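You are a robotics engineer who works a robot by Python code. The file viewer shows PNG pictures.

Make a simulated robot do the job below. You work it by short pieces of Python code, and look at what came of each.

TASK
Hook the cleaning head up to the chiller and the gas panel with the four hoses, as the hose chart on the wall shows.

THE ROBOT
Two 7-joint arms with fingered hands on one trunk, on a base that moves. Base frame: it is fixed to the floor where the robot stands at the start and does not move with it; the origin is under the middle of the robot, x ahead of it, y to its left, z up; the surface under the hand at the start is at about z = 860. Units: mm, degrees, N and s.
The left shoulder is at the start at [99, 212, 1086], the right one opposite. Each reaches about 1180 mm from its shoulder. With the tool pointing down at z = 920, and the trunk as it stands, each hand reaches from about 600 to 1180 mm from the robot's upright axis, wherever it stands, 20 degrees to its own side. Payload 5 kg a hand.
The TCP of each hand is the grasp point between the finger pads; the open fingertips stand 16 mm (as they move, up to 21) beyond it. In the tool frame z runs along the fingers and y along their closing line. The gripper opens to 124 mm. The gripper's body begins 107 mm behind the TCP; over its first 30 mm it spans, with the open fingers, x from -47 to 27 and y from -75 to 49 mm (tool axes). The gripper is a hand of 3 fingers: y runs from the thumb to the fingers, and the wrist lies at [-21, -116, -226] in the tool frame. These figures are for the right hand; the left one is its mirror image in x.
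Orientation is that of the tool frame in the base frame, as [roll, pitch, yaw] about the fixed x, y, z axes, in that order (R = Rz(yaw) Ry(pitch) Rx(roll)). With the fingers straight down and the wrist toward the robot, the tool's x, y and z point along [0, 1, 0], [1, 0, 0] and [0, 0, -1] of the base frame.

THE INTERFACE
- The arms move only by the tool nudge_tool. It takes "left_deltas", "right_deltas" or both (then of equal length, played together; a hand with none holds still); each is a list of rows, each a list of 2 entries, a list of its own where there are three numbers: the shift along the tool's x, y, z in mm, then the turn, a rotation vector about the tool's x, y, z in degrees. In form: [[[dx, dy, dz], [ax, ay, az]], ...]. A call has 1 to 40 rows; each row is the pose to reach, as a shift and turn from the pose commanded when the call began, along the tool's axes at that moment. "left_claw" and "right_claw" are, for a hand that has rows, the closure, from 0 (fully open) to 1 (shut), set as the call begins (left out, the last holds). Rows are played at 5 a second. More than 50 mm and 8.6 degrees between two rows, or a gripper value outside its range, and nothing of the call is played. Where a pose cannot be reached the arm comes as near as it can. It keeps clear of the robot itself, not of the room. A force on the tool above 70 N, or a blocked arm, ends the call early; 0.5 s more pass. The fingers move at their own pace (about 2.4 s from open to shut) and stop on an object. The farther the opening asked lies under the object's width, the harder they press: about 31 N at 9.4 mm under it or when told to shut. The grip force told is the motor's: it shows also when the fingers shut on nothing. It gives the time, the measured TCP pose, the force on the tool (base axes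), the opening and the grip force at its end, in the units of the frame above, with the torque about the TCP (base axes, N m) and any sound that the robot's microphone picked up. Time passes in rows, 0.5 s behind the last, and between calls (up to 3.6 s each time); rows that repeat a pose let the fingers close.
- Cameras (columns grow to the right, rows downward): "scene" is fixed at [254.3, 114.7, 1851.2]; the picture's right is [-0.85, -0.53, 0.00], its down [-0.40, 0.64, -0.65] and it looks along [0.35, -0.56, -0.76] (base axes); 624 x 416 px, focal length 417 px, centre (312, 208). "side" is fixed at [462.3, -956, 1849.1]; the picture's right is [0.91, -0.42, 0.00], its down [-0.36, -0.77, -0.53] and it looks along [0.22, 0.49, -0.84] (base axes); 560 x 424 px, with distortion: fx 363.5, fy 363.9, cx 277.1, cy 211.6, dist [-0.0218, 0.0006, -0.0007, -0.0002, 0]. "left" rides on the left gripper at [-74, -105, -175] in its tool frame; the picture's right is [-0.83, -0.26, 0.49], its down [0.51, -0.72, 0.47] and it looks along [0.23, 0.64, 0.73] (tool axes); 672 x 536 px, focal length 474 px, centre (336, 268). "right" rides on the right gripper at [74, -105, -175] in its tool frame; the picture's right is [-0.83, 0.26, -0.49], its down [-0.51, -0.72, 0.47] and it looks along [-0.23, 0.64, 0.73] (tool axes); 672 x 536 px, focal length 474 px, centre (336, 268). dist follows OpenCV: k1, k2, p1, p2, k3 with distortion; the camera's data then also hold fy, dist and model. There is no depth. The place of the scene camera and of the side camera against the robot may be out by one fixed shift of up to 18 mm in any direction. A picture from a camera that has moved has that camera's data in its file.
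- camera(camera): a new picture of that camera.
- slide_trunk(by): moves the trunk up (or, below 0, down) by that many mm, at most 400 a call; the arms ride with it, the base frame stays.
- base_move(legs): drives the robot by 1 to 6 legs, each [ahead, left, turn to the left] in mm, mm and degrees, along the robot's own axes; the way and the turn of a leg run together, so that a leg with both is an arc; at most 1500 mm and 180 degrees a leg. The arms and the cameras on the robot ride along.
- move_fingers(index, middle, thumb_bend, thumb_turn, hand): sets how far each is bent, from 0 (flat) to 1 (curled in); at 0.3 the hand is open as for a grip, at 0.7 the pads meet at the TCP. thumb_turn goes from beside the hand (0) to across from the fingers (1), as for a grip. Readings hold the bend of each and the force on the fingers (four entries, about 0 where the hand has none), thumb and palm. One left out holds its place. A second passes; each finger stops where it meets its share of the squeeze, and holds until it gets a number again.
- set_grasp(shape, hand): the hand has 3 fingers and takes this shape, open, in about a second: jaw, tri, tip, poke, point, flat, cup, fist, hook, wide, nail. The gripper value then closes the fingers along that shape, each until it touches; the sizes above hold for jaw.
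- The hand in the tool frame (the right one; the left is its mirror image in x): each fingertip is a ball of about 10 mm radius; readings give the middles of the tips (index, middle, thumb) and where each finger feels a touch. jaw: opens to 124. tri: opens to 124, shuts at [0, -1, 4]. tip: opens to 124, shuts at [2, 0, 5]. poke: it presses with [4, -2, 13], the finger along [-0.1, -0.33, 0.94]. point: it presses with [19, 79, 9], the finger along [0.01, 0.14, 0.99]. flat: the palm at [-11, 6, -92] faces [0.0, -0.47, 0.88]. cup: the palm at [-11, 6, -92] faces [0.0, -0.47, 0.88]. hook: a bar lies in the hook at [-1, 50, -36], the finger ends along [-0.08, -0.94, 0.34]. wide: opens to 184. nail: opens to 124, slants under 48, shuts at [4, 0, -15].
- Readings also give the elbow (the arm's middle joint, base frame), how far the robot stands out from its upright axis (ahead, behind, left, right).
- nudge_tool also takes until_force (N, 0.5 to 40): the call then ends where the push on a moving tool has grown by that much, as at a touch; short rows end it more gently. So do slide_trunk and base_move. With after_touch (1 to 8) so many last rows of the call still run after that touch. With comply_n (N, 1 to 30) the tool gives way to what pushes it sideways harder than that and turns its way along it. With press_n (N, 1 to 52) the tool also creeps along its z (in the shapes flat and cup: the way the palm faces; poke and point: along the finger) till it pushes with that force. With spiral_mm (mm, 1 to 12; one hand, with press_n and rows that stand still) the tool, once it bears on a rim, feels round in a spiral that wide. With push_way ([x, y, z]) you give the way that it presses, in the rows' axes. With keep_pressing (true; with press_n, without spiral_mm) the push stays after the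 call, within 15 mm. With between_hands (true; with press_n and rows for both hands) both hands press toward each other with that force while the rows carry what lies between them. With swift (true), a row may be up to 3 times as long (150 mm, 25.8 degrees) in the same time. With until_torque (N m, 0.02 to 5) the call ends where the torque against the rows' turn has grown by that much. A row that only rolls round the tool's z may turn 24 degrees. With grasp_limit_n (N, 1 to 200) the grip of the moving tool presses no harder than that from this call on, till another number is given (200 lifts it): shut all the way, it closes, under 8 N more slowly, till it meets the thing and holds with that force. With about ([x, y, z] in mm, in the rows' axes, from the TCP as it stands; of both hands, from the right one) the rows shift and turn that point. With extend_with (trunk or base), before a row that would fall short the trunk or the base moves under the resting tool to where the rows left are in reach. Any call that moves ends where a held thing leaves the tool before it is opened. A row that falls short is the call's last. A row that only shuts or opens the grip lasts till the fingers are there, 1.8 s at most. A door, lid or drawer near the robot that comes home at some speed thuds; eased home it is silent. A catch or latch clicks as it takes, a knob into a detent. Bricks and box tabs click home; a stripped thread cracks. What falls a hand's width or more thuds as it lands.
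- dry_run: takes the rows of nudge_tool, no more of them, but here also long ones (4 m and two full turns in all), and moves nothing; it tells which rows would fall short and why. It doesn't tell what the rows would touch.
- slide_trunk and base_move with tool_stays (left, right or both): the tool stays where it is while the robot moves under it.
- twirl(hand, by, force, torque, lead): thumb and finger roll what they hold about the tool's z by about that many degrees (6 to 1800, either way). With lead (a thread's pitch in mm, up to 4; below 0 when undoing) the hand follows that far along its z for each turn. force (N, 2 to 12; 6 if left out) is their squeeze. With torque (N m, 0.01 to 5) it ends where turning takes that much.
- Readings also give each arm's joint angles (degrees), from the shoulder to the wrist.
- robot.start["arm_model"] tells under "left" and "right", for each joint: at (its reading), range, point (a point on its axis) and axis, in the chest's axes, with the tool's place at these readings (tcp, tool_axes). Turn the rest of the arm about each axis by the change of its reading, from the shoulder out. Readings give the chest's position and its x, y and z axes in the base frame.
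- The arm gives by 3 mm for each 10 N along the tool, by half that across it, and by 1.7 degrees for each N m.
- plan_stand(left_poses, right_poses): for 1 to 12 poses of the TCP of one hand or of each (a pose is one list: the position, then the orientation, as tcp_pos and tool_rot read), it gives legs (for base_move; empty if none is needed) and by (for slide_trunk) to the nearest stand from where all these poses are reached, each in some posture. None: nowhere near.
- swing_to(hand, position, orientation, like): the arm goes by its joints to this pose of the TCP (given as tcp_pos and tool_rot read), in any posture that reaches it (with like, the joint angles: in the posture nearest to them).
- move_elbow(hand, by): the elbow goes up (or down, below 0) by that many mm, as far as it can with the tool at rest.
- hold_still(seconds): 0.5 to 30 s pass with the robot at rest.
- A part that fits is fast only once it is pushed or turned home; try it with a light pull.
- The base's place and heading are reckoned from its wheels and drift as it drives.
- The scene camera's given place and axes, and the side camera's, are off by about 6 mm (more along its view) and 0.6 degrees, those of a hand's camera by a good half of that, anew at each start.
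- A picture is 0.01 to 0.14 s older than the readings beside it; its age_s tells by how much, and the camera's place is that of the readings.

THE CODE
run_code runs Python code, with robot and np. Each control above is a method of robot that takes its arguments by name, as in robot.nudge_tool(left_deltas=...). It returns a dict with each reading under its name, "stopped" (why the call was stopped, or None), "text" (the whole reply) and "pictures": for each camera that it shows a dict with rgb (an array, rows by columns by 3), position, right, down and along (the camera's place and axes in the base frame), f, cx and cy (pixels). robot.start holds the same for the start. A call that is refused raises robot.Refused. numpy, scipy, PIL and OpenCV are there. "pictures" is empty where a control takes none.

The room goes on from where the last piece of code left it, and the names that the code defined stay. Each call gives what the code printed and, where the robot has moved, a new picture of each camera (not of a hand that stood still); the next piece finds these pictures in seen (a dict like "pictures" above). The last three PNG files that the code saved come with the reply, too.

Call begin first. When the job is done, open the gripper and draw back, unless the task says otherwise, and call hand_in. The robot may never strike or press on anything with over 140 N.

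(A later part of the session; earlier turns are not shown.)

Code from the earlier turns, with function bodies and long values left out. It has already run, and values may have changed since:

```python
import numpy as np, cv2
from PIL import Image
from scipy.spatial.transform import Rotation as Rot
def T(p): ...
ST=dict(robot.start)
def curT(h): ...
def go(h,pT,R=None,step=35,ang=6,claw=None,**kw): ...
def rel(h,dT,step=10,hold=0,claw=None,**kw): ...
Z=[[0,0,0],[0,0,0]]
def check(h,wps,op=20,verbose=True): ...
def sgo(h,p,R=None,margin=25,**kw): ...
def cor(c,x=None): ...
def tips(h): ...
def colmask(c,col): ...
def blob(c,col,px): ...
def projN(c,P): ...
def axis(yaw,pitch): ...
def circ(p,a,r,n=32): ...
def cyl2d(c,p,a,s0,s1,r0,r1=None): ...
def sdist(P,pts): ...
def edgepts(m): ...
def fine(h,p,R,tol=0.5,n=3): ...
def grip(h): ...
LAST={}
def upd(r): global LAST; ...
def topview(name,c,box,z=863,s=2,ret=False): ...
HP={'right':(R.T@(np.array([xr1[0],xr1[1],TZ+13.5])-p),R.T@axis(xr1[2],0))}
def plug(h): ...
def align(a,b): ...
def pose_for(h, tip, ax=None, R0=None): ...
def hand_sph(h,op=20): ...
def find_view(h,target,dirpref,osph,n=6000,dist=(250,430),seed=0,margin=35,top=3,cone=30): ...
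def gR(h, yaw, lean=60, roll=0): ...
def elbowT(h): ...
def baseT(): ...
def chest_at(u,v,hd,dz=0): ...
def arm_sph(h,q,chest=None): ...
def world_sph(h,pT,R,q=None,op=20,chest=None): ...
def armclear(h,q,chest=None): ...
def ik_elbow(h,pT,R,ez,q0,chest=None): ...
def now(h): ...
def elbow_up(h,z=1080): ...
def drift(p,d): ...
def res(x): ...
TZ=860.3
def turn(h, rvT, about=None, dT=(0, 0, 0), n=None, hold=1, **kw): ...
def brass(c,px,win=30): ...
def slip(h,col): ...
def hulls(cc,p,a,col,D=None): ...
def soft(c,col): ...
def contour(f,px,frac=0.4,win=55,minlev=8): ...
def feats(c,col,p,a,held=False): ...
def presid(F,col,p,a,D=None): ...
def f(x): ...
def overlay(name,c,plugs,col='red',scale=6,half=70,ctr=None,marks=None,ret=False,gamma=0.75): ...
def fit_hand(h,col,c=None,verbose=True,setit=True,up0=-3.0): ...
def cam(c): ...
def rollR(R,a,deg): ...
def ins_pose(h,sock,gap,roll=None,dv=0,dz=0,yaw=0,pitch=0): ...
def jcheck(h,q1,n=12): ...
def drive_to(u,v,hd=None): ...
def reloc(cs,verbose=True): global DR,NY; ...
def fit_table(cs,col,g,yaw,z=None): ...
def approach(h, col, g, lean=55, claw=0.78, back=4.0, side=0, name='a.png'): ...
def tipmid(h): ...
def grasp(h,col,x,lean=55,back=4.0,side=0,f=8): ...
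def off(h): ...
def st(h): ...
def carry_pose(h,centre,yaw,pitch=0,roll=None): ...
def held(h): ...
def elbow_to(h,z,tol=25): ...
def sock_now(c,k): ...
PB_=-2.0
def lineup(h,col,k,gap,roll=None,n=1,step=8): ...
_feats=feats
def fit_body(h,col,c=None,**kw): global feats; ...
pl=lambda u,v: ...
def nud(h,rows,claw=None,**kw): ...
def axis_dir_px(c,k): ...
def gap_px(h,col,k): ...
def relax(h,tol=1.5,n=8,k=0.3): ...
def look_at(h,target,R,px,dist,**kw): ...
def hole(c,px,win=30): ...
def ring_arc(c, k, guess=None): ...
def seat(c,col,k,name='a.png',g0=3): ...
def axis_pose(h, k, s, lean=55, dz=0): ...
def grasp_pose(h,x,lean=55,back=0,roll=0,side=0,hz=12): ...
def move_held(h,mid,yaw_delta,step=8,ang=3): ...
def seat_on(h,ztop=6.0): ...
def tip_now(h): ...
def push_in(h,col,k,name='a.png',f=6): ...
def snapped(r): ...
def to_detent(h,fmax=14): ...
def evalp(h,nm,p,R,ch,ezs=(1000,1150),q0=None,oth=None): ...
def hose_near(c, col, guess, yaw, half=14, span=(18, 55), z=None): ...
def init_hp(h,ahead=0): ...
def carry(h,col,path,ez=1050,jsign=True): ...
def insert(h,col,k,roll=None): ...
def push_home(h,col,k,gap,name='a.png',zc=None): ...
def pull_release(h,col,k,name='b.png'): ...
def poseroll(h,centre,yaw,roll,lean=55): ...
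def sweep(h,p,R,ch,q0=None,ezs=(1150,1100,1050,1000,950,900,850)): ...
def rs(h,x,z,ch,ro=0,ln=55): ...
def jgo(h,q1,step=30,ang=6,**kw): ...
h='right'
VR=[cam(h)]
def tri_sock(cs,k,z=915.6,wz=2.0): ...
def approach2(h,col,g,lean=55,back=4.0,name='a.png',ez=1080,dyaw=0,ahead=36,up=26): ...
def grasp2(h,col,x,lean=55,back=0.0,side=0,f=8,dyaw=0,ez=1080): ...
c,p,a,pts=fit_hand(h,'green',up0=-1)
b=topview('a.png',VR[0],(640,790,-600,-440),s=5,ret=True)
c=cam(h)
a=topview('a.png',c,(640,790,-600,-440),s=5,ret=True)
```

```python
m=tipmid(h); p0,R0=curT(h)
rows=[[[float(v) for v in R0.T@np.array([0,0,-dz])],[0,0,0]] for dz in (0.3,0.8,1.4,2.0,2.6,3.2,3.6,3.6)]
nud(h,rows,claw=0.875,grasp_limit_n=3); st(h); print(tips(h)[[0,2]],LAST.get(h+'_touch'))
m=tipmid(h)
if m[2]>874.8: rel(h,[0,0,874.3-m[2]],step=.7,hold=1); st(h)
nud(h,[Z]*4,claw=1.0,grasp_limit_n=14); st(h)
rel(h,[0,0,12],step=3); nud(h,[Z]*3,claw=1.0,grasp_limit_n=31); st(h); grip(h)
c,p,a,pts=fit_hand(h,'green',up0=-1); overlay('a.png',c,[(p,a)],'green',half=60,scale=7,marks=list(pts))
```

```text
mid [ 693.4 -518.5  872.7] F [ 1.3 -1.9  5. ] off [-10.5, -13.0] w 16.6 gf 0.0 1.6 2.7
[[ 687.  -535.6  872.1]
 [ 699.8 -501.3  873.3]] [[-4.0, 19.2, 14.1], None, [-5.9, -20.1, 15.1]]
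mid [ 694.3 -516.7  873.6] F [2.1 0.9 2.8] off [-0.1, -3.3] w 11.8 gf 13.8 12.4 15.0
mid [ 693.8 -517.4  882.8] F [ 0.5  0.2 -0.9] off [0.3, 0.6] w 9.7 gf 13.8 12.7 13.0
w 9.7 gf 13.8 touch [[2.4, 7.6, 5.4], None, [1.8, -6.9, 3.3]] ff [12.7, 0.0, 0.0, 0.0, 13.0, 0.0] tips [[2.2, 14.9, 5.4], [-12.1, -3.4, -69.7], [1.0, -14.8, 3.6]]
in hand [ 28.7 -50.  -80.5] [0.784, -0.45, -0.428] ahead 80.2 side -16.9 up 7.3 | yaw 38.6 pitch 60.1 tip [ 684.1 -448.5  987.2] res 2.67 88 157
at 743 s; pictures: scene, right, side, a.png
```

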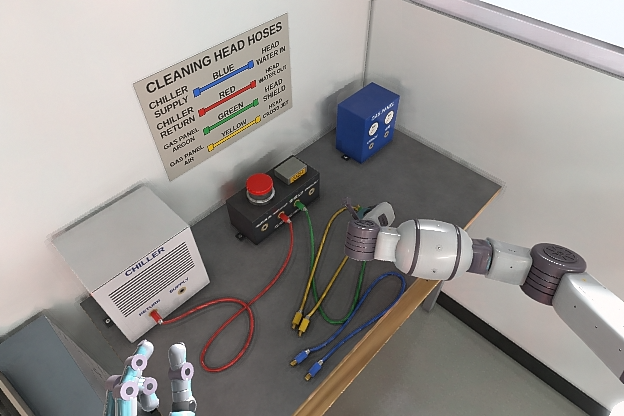

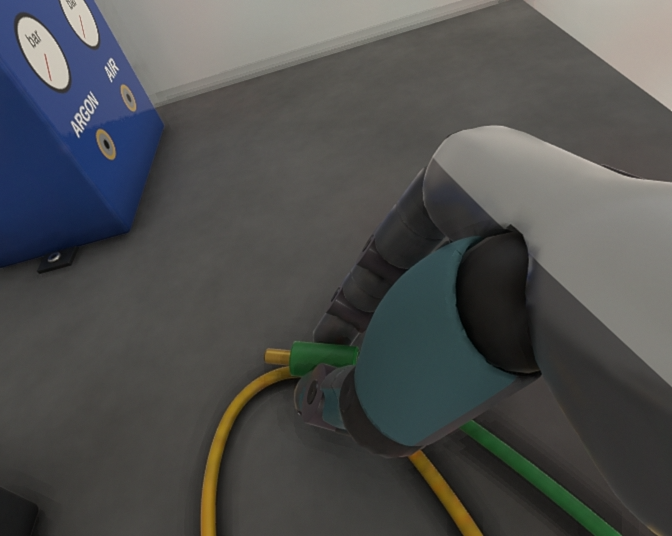

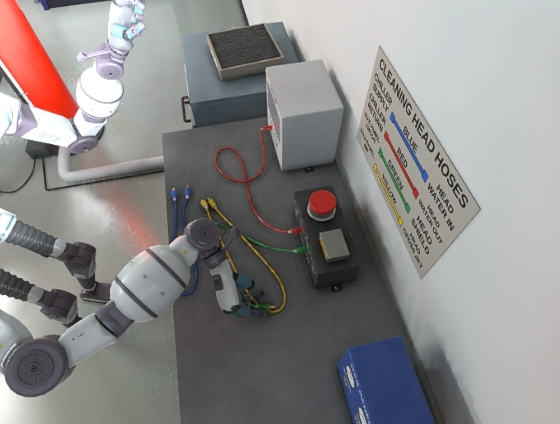

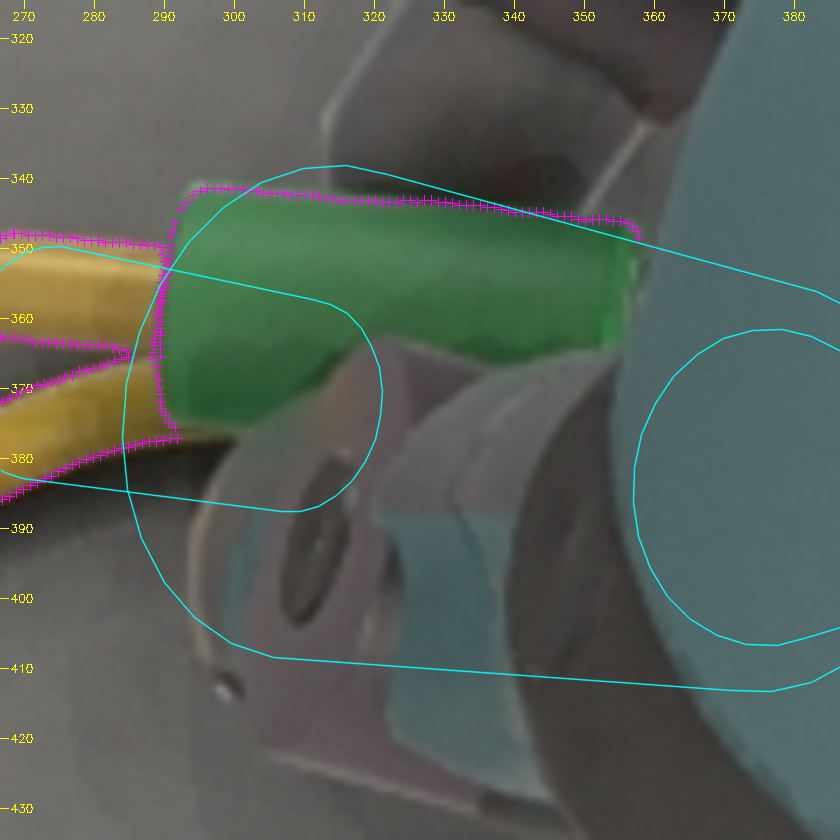

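```python
ft=np.array(ST[h+'_fingertips']); a0=np.array([0.70,-0.06,0.71]); HP[h]=((ft[0]+ft[2])/2+a0*1,a0/np.linalg.norm(a0))
move_held(h,[705,-570,910],0,step=10); st(h)
c,p,a,pts=fit_hand(h,'green',up0=0)
if abs(HP[h][0]-(ft[0]+ft[2])/2).max()<6:
    ok=carry(h,'green',[([730,-660,915],-14,0),([765,-735,915],-3,0)],ez=1080)
    c,p,a,pts=fit_hand(h,'green',up0=0)
overlay('a.png',c,[(p,a)],'green',half=60,scale=7,marks=list(pts))
```

```text
mid [ 705.3 -571.3  910.6] F [-0.7 -0.3  0.6] off [0.9, -0.5] w 8.7 gf 13.4 13.0 13.6
in hand [3.2 1.3 5.1] [0.831, -0.079, 0.55] ahead 1.2 side 1.7 up 0.2 | yaw -17.1 pitch 11.8 tip [ 732.1 -581.3  916.7] res 0.24 92 64
mid [ 728.1 -658.4  916.4] F [-0.2  0.8 -0.5] off [-0.4, 1.2] w 7.6 gf 13.8 12.7 13.4
    [106.3, 27.1, -79.3, 68.4, 28.8, -92.0, 140.1] [(44, 'f', 'table'), (108, 'p', 'table')]
mid [ 764.  -733.9  915.5] F [0.2 1.  0. ] off [0.4, 0.8] w 10.1 gf 13.9 13.6 13.4
    [107.6, 28.4, -79.8, 57.6, 31.7, -74.3, 126.0] [(43, 'f', 'table'), (71, 'f', 'gas')]
in hand [4.2 4.  5.4] [0.927, -0.041, 0.374] ahead 2.0 side 4.1 up -0.8 | yaw -5.5 pitch 11.3 tip [ 793.  -740.8  920.6] res 0.32 89 66
at 751 s; pictures: scene, right, side, a.png
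```

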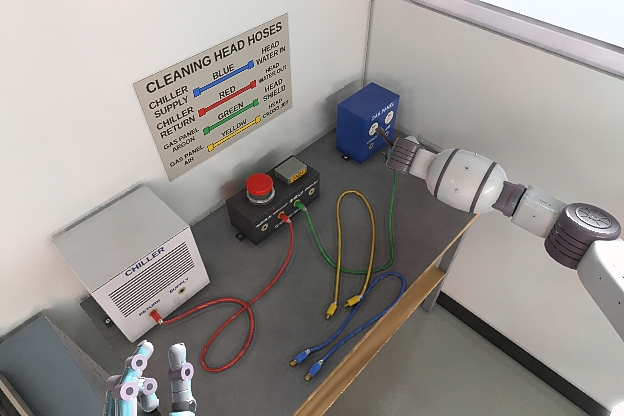

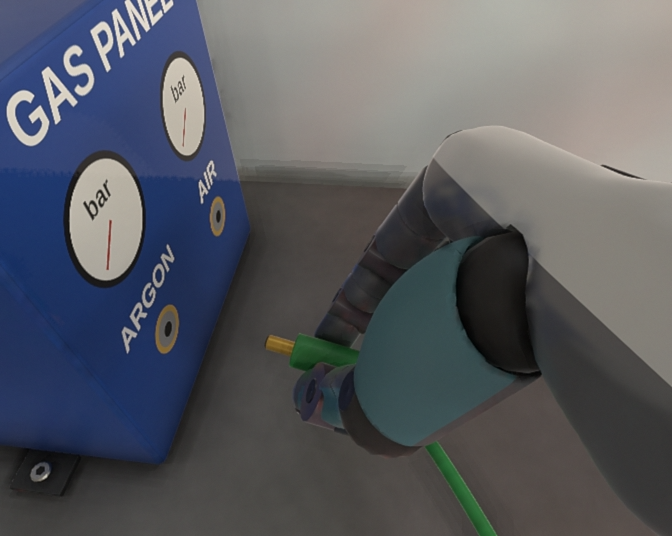

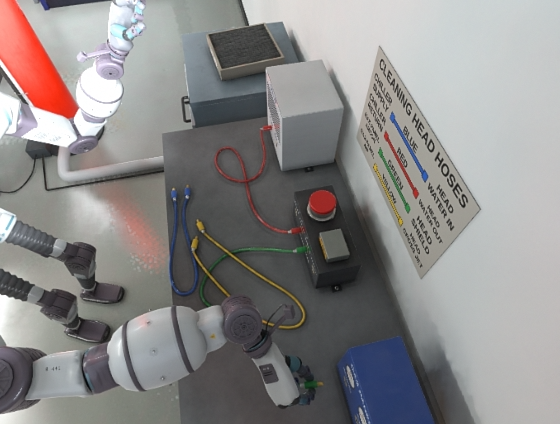

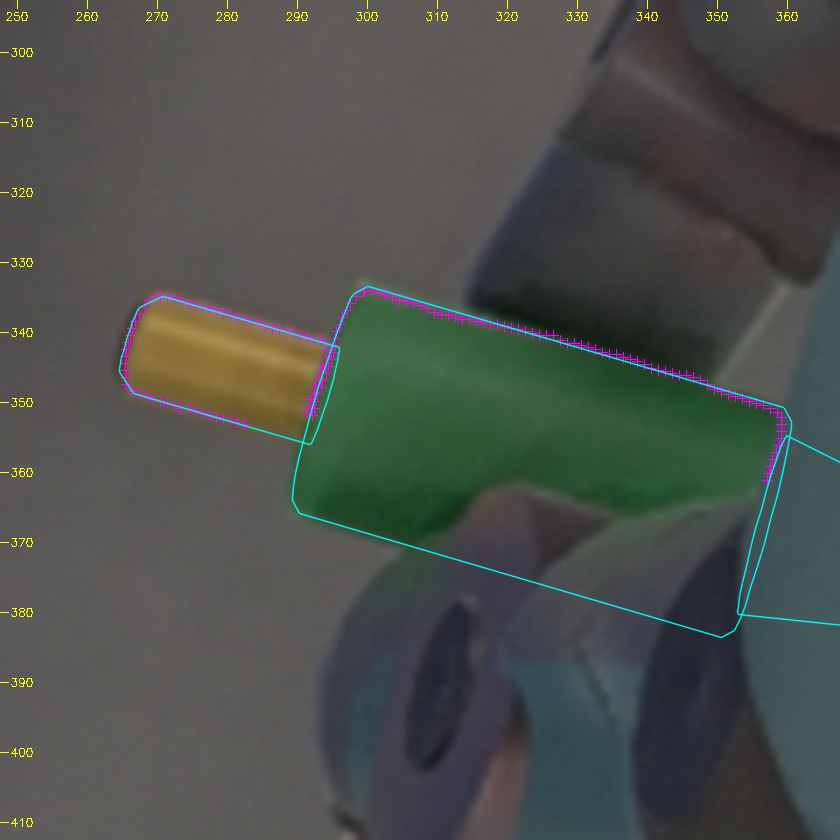

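```python
def lean_now(h):
    R=curT(h)[1]; return np.degrees(np.arccos(-R[2,2]))
def relean(h,mid,lean,step=8,ang=3):
    t=tips(h); y=t[0]-t[2]; y/=np.linalg.norm(y); R=curT(h)[1]; m=tipmid(h); d=lean-lean_now(h)
    if np.degrees(np.arccos(-(Rot.from_rotvec(y*1,degrees=True).as_matrix()@R)[2,2]))<lean_now(h): y=-y
    Q=Rot.from_rotvec(y*d,degrees=True).as_matrix(); p0=curT(h)[0]
    w=check(h,[(np.array(mid)+Q@(p0-m),Q@R)],op=12)
    if w<0: raise Exception('close')
    dT=np.array(mid,float)-m; return turn(h,y*d,about=m,dT=dT,n=max(1,int(np.ceil(max(np.linalg.norm(dT)/step,abs(d)/ang)))))
print(lean_now(h)); elbow_to(h,1130,20)
relean(h,[765,-738,877.5],45); st(h)
nud(h,[Z]*1,claw=1.0,grasp_limit_n=12)
relean(h,[765,-738,876.5],63); st(h); print(now(h),ST[h+'_joint angles'])
nud(h,[Z]*3,claw=1.0,grasp_limit_n=45); st(h)
c,p,a,pts=fit_hand(h,'green',up0=0); overlay('a.png',c,[(p,a)],'green',half=60,scale=7,marks=list(pts))
```

```text
33.300132850224436
[ 760.6 -737.3  878.5] ikerr 0.0 q [102.  32. -80.  63.  22. -67. 140.] [(5, 'f', 'table'), (55, 'p', 'table'), (69, 'f', 'gas')]
mid [ 767.4 -736.2  877.6] F [-0.4  0.4  0.3] off [1.4, 1.9] w 9.4 gf 14.1 12.5 12.6
[ 760.1 -736.8  876.6] ikerr 0.0 q [ 96.  35. -77.  68.   3. -59. 161.] [(4, 'f', 'table'), (40, 'p', 'table'), (66, 'w', 'table')]
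mid [ 765.2 -738.   875.9] F [ 0.2 -0.4  0.7] off [0.3, 0.7] w 10.7 gf 4.9 3.5 3.5
[(3, 'f', 'table'), (22, 'p', 'table'), (38, 'w', 'table')] [94.5, 34.5, -75.9, 67.5, 2.0, -58.3, 160.1]
mid [ 764.5 -737.6  875.7] F [-0.2  1.1 -1.2] off [1.3, 1.7] w 10.7 gf 13.7 10.3 10.5
in hand [4.1 5.6 6. ] [0.902, -0.412, -0.127] ahead -1.4 side 6.0 up -0.8 | yaw 46.3 pitch 60.5 tip [ 776.  -734.3  900.4] res 0.49 79 61
at 756 s; pictures: scene, right, side, a.png
```

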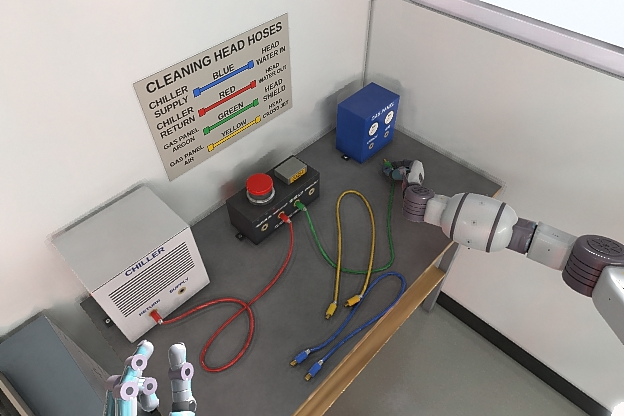

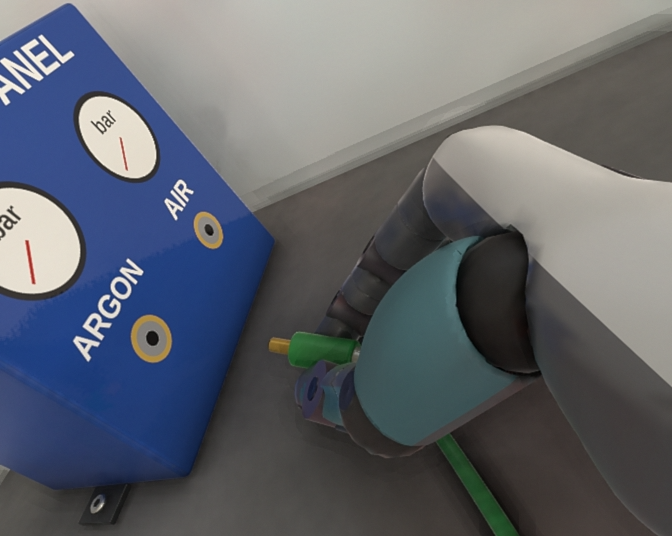

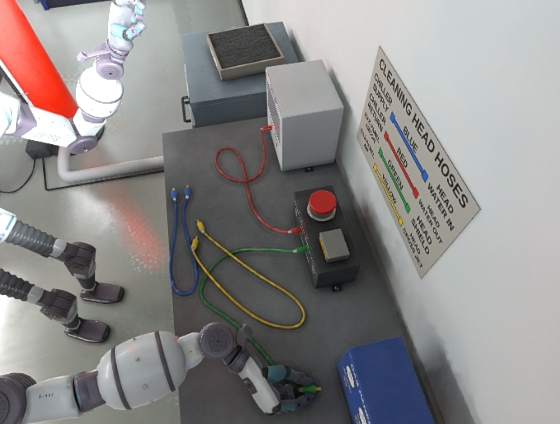

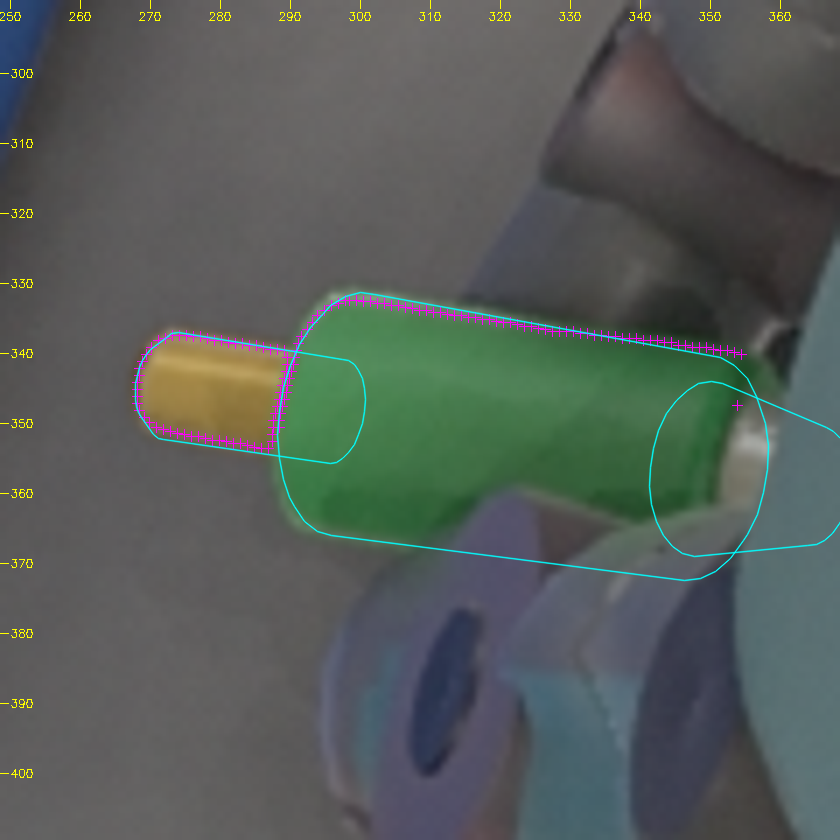

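```python
def feel(h,n=3):
    ts=[];fs=[]
    for i in range(n):
        upd(robot.hold_still(seconds=.5)); t=LAST.get(h+'_touch')
        if t and t[0] and t[2]: ts.append([t[0],t[2]]); fs.append([ST[h+'_fingertips'][0],ST[h+'_fingertips'][2]])
    return np.mean(ts,0),np.mean(fs,0)
tt,ff=feel(h,4); print(tt,ff)
a0=np.array([0.57,-0.08,0.82]); HP[h]=(ff.mean(0)+a0,a0/np.linalg.norm(a0))
c=cam(h)
for up in (0,2,4):
    HP[h]=(ff.mean(0)+a0,a0/np.linalg.norm(a0)); c,p,a,pts=fit_hand(h,'green',c,up0=up)
overlay('a.png',c,[(p,a)],'green',half=60,scale=7,marks=list(projN(cor(c),[curT(h)[0]+curT(h)[1]@t for t in list(tt)+list(ff)])))
```

```text
[[ 3.5  9.3  4. ]
 [ 3.3 -5.7  1.1]] [[  2.7  11.9   4.5]
 [  2.3 -13.6   3. ]]
in hand [4.3 4.8 4.8] [0.73, 0.048, 0.682] ahead 2.3 side 5.5 up 0.4 | yaw -10.1 pitch 19.9 tip [ 791.5 -748.1  886.3] res 0.25 88 57
in hand [4.9 3.6 2.9] [0.719, 0.059, 0.692] ahead 1.4 side 4.3 up 2.2 | yaw -10.8 pitch 19.0 tip [ 790.3 -747.1  887.3] res 0.26 90 58
in hand [5.5 2.4 1. ] [0.708, 0.071, 0.703] ahead 0.4 side 3.2 up 3.9 | yaw -11.4 pitch 18.1 tip [ 789.2 -746.1  888.3] res 0.29 89 58
at 758 s; pictures: scene, side, a.png
```

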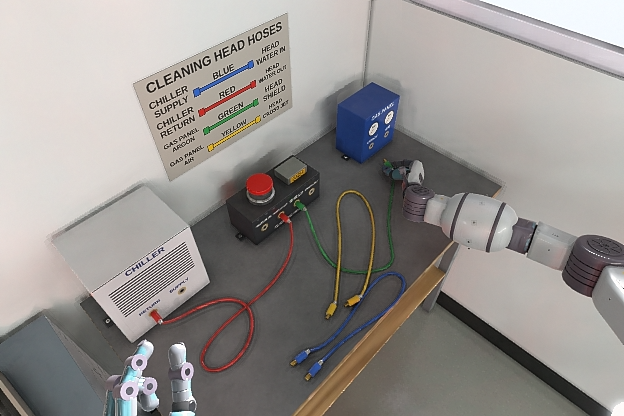

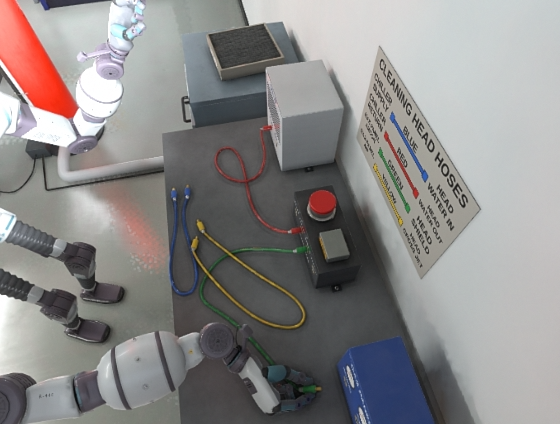

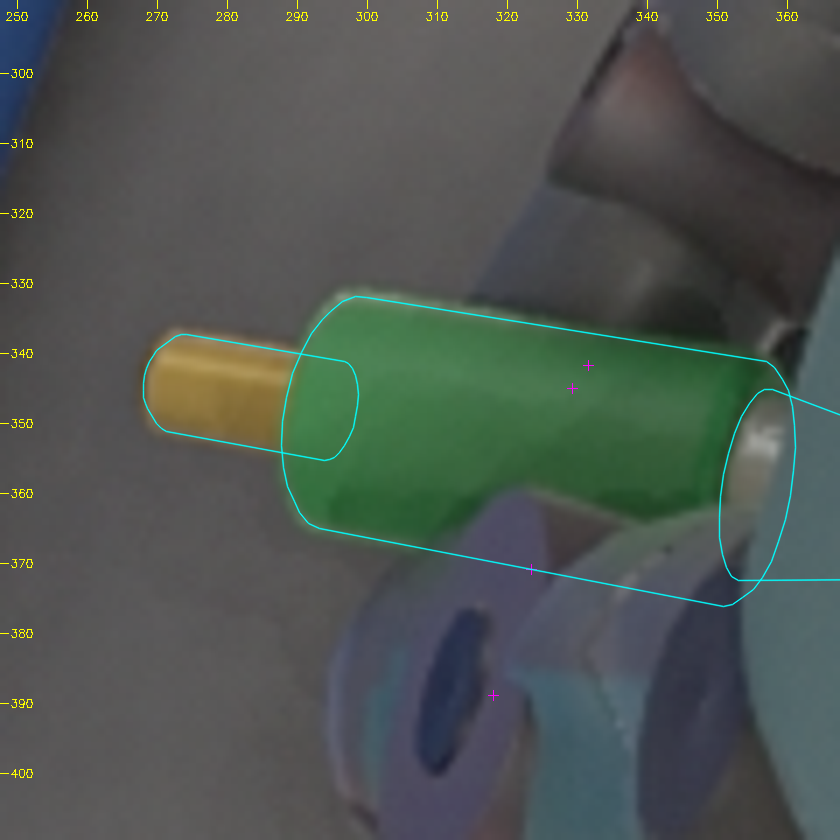

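```python
_cam0=cam
def cam(c):
    p=_cam0(c)
    if c in('left','right'):
        t=LAST.get(c+'_touch')
        if c=='right' and t and t[0] and t[2] and ST[c+'_width']>4:
            p['ft']=[np.array(t[0])+[0,1.,0],np.zeros(3),np.array(t[2])+[0,1.,0]]
    return p
_fit_hand0=fit_hand
def fit_hand(h,col,c=None,verbose=True,setit=True,up0=-3.0):
    old=HP[h]; o=_fit_hand0(h,col,c,verbose,setit,0.3 if h=='right' else up0)
    ft=np.array(ST[h+'_fingertips'])
    if np.linalg.norm(HP[h][0]-(ft[0]+ft[2])/2)>13 or abs(HP[h][1][1])>0.33:
        HP[h]=old; raise Exception('bad fit')
    return o
c,p,a,pts=fit_hand(h,'green')
ok=carry(h,'green',[([775,-742,900],-3,0),([785,-744,915],0,0)],ez=1090)
c,p,a,pts=fit_hand(h,'green'); print(lean_now(h)); sock_now(c,'argon')
overlay('a.png',c,[(p,a)],'green',half=60,scale=7,marks=list(pts))
```

```text
in hand [4.8 3.9 3.4] [0.723, 0.056, 0.689] ahead 1.8 side 1.3 up 0.5 | yaw -10.6 pitch 19.3 tip [ 790.6 -747.3  887.1] res 0.24 89 58
mid [ 775.1 -735.1  899.4] F [-0.3  0.7  0.4] off [0.1, 1.1] w 9.4 gf 13.6 11.8 10.8
    [108.2, 33.7, -88.7, 62.9, 29.7, -58.3, 135.7] [(25, 'f', 'table'), (63, 'f', 'gas')]
mid [ 785.4 -739.   914.7] F [-1.3  0.9  0.7] off [1.1, 1.3] w 9.1 gf 13.6 10.7 10.3
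    [109.0, 33.5, -87.9, 61.2, 31.9, -55.8, 131.2] [(41, 'f', 'table'), (53, 'f', 'gas')]
in hand [5.8 5.1 2.4] [0.745, 0.079, 0.662] ahead 1.3 side 1.9 up 1.1 | yaw -1.8 pitch 1.8 tip [ 814.1 -744.8  917.9] res 0.19 89 56
43.4
argon socket [ 846.1 -743.5  916. ] moved [-0.   0.6  0.9] dia px 46.7 -> mm 23.6
at 762 s; pictures: scene, right, side, a.png
```

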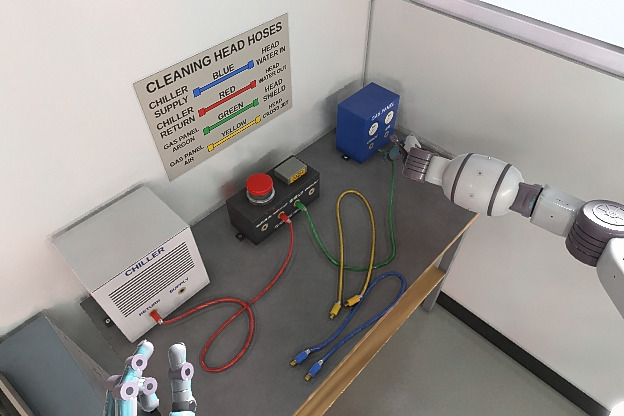

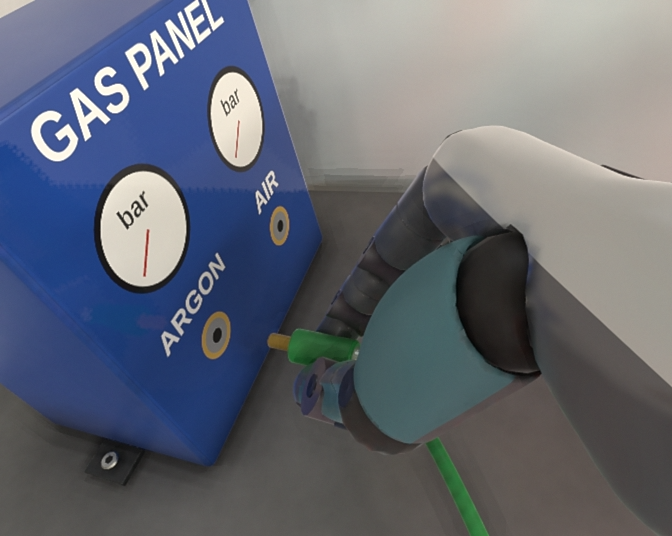

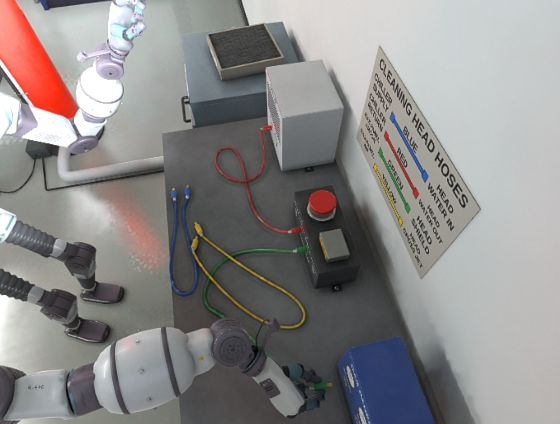

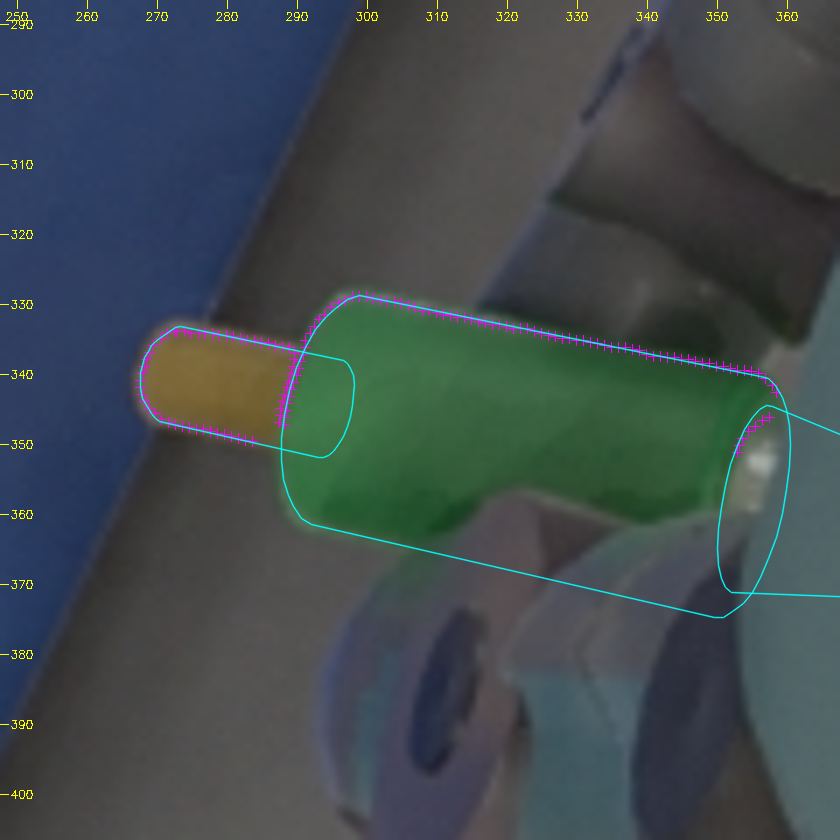

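```python
k='argon'
for gap in (17,14):
    o=lineup(h,'green',k,gap,None)
pw,Rw=ins_pose(h,k,5,None,pitch=PB_); go(h,pw,Rw,step=4,ang=2); print(fine(h,pw,Rw,tol=.6,n=1))
d=push_in(h,'green',k); print(d,now(h))
```

```text
in hand [6.4 4.8 2.3] [0.742, 0.088, 0.665] ahead 1.5 side 1.2 up 1.5 | yaw -0.1 pitch -2.4 tip [ 830.1 -746.   915.2] res 0.26 86 55
argon socket [ 846.1 -744.8  917.1] moved [ 0.  -1.2  1.1] dia px 48.2 -> mm 23.7
  tip-sock [-16.   -1.2  -1.9] off [1.1, 1.5] w 9.1 [(37, 'f', 'gas'), (40, 'f', 'table')]
in hand [5.7 5.8 1.5] [0.738, 0.099, 0.668] ahead 0.7 side 1.9 up 2.2 | yaw -0.3 pitch -2.0 tip [ 831.4 -746.2  917.3] res 0.40 86 54
argon socket [ 846.1 -745.   916.7] moved [ 0.  -0.2 -0.5] dia px 48.2 -> mm 23.7
  tip-sock [-14.6  -1.2   0.6] off [1.2, 0.4] w 9.1 [(34, 'f', 'gas'), (42, 'f', 'table')]
[0.2 2.1 0.7]
STOP: stopped in row 12 (right hand): the held thing left the tool; the commanded pose is now the mea
Traceback (most recent call last):
  File "code133", line 12, in fit_hand
    old=HP[h]; o=_fit_hand0(h,col,c,verbose,setit,0.3 if h=='right' else up0)
                 ~~~~~~~~~~^^^^^^^^^^^^^^^^^^^^^^^^^^^^^^^^^^^^^^^^^^^^^^^^^^
  File "code49", line 29, in fit_hand
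    s=least_squares(f,x,loss='soft_l1',f_scale=1.5 if it==0 else .6); x=s.x
  File "code49", line 26, in f
    ct,at=mk(x); r=presid(F,col,pT+R@ct,R@at)
                   ~~~~~~^^^^^^^^^^^^^^^^^^^^
  File "code47", line 35, in presid
    return np.concatenate(o)
           ~~~~~~~~~~~~~~^^^
ValueError: need at least one array to concatenate
at 768 s; pictures: scene, right, side
```

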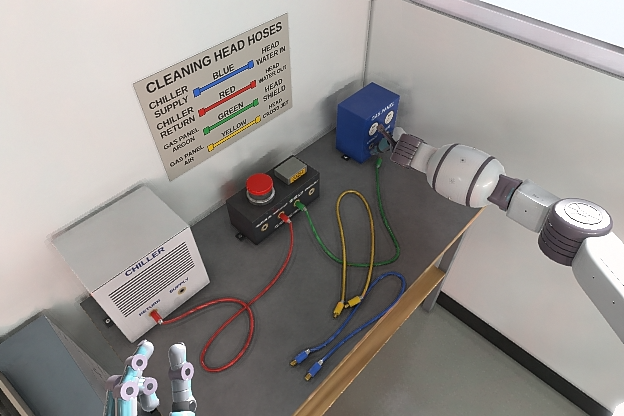

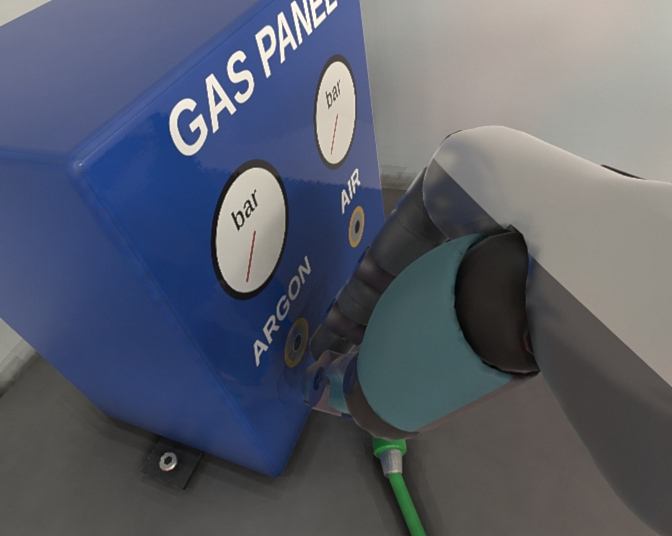

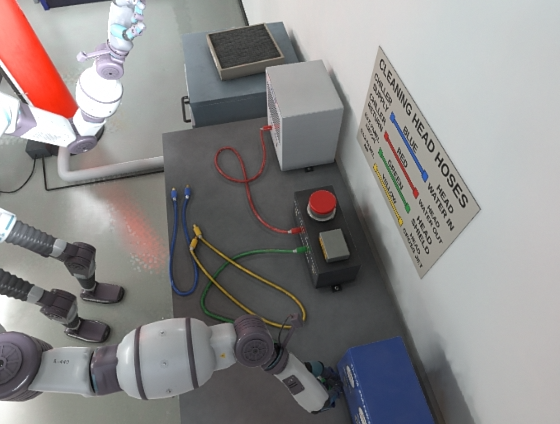

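```python
feats=_feats
st(h); rel(h,[-40,0,15],step=10); nud(h,[Z]*4,claw=0.78,grasp_limit_n=10)
sgo(h,[690,-690,1000],gR(h,0,45)); elbow_to(h,1120,40); upd(robot.hold_still(seconds=.6))
c=cam(h); topview('a.png',c,(600,880,-850,-500),s=3); c2=cam('side'); topview('b.png',c2,(430,900,-850,150),s=1.5)
```

```text
mid [ 828.7 -739.1  912.2] F [-0.1  0.4  0.4] off None w 0.0 gf 9.4 0.0 0.0
at 775 s; pictures: scene, right, side, a.png, b.png
```

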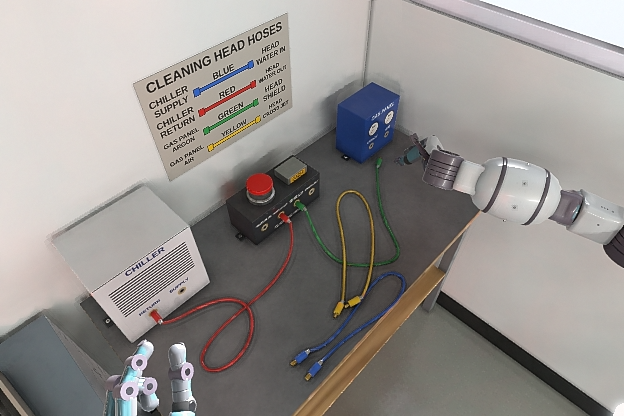

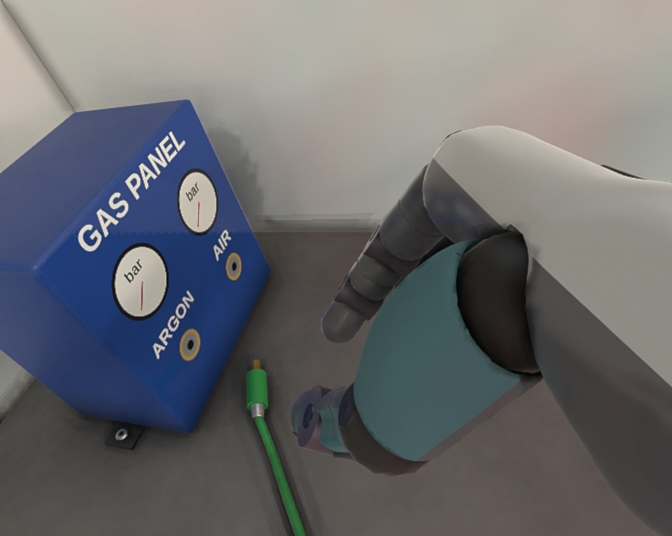

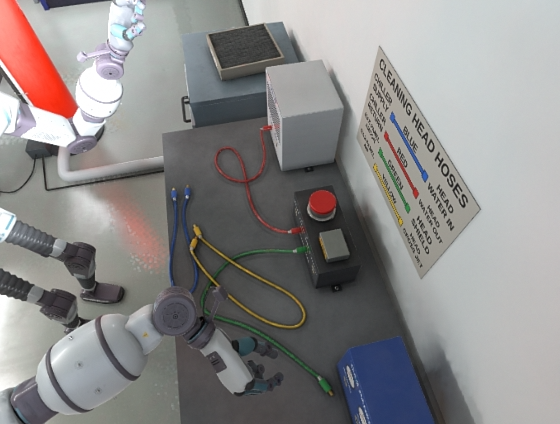

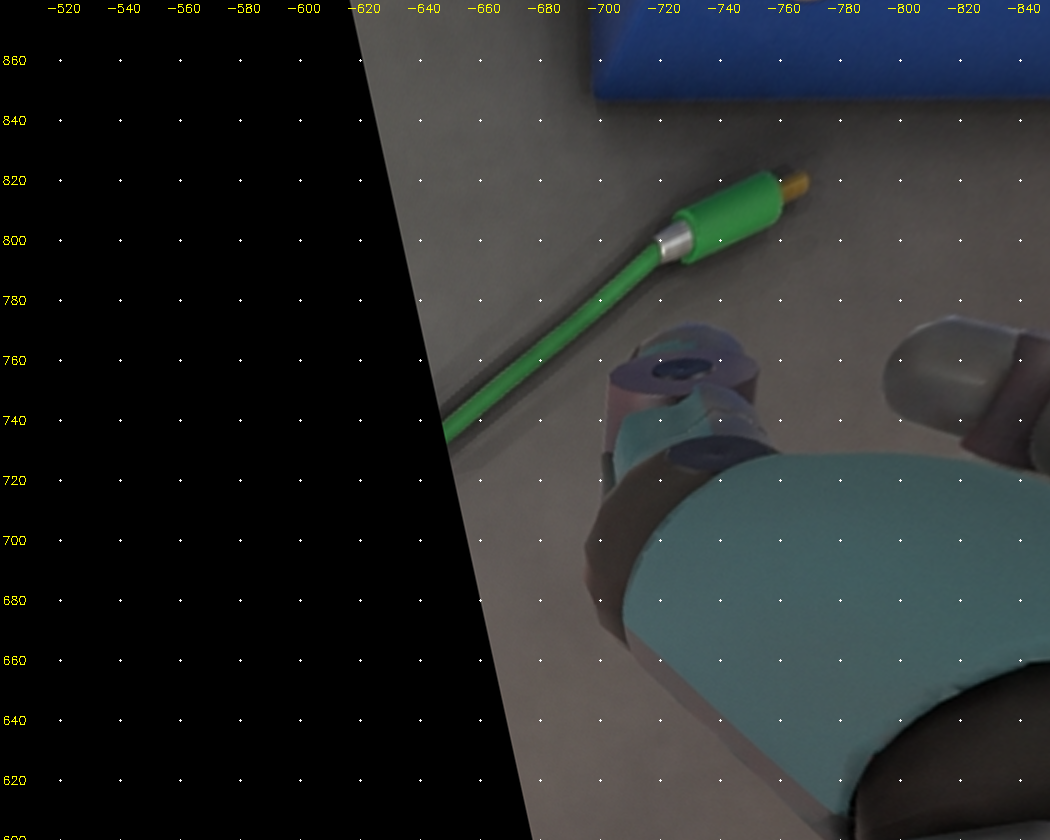

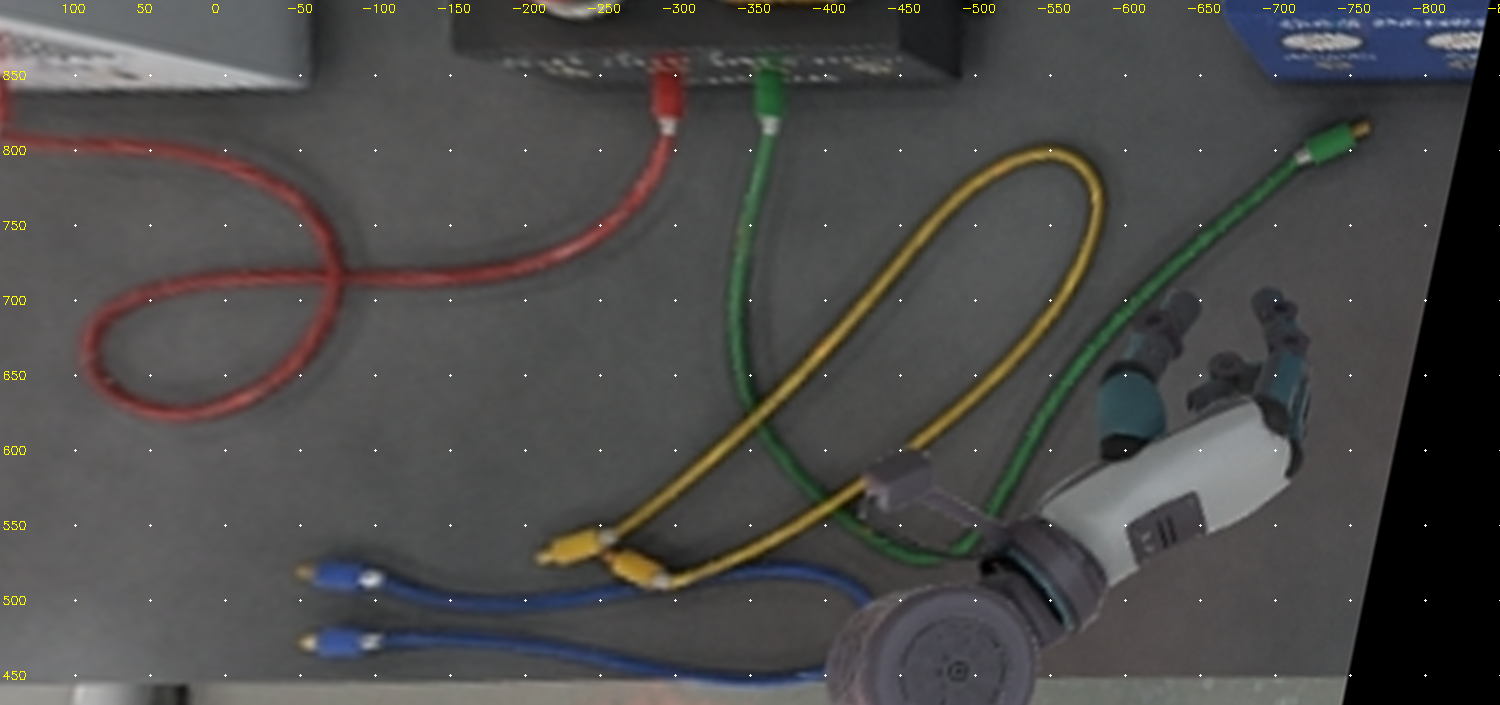

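```python
def push_hose(h,start,path,yaw,lean=45,roll=0,ez=1100,lift=0.5):
    if ST[h+'_width']>2: nud(h,[Z]*5,claw=1.0,grasp_limit_n=10)
    pg,Rg=grasp_pose(h,np.array([start[0],start[1],yaw],float),lean,0,roll=roll)
    sgo(h,pg+[0,0,28],Rg,margin=5); elbow_to(h,ez); fine(h,pg+[0,0,18],Rg,tol=1,n=1)
    r=rel(h,[0,0,-25],step=2.5,until_force=2.0); print(tips(h)[[0,2]],r.get(h+'_touch'))
    if tipmid(h)[2]>TZ+16: print('stopped high'); return False
    rel(h,[0,0,lift],step=1); z=tipmid(h)[2]
    for m in path:
        d=np.r_[m,z]-tipmid(h); r=rel(h,d,step=8); st(h)
        if np.linalg.norm(T(ST[h+'_contact_force']))>10: break
    rel(h,-d/np.linalg.norm(d)*10,step=5); rel(h,[0,0,45],step=12,claw=0.78); return True
push_hose(h,[769,-641],[[740,-668],[710,-695],[675,-725]],-10,45,roll=8)
sgo(h,[650,-690,1000],gR(h,0,45)); elbow_to(h,1120,40); upd(robot.hold_still(seconds=.6))
c=cam(h); topview('a.png',c,(600,880,-850,-500),s=3); c2=cam('side'); topview('b.png',c2,(430,900,-850,150),s=1.5)
```

```text
STOP: stopped in row 9 (right hand): the force on the tool changed by as much as was asked; the comma
[[ 768.4 -648.   872.8]
 [ 768.3 -633.1  874.2]] None
mid [ 741.1 -667.3  874.6] F [ 0.2 -0.7 -0.2] off None w 0.0 gf 10.0 0.1 0.0
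mid [ 709.2 -695.3  875.8] F [ 0.7 -0.4  2. ] off None w 0.0 gf 10.4 0.0 0.0
mid [ 674.8 -723.7  872.7] F [2.8 2.7 3. ] off None w 0.0 gf 9.9 0.1 0.0
at 791 s; pictures: scene, right, side, a.png, b.png
```

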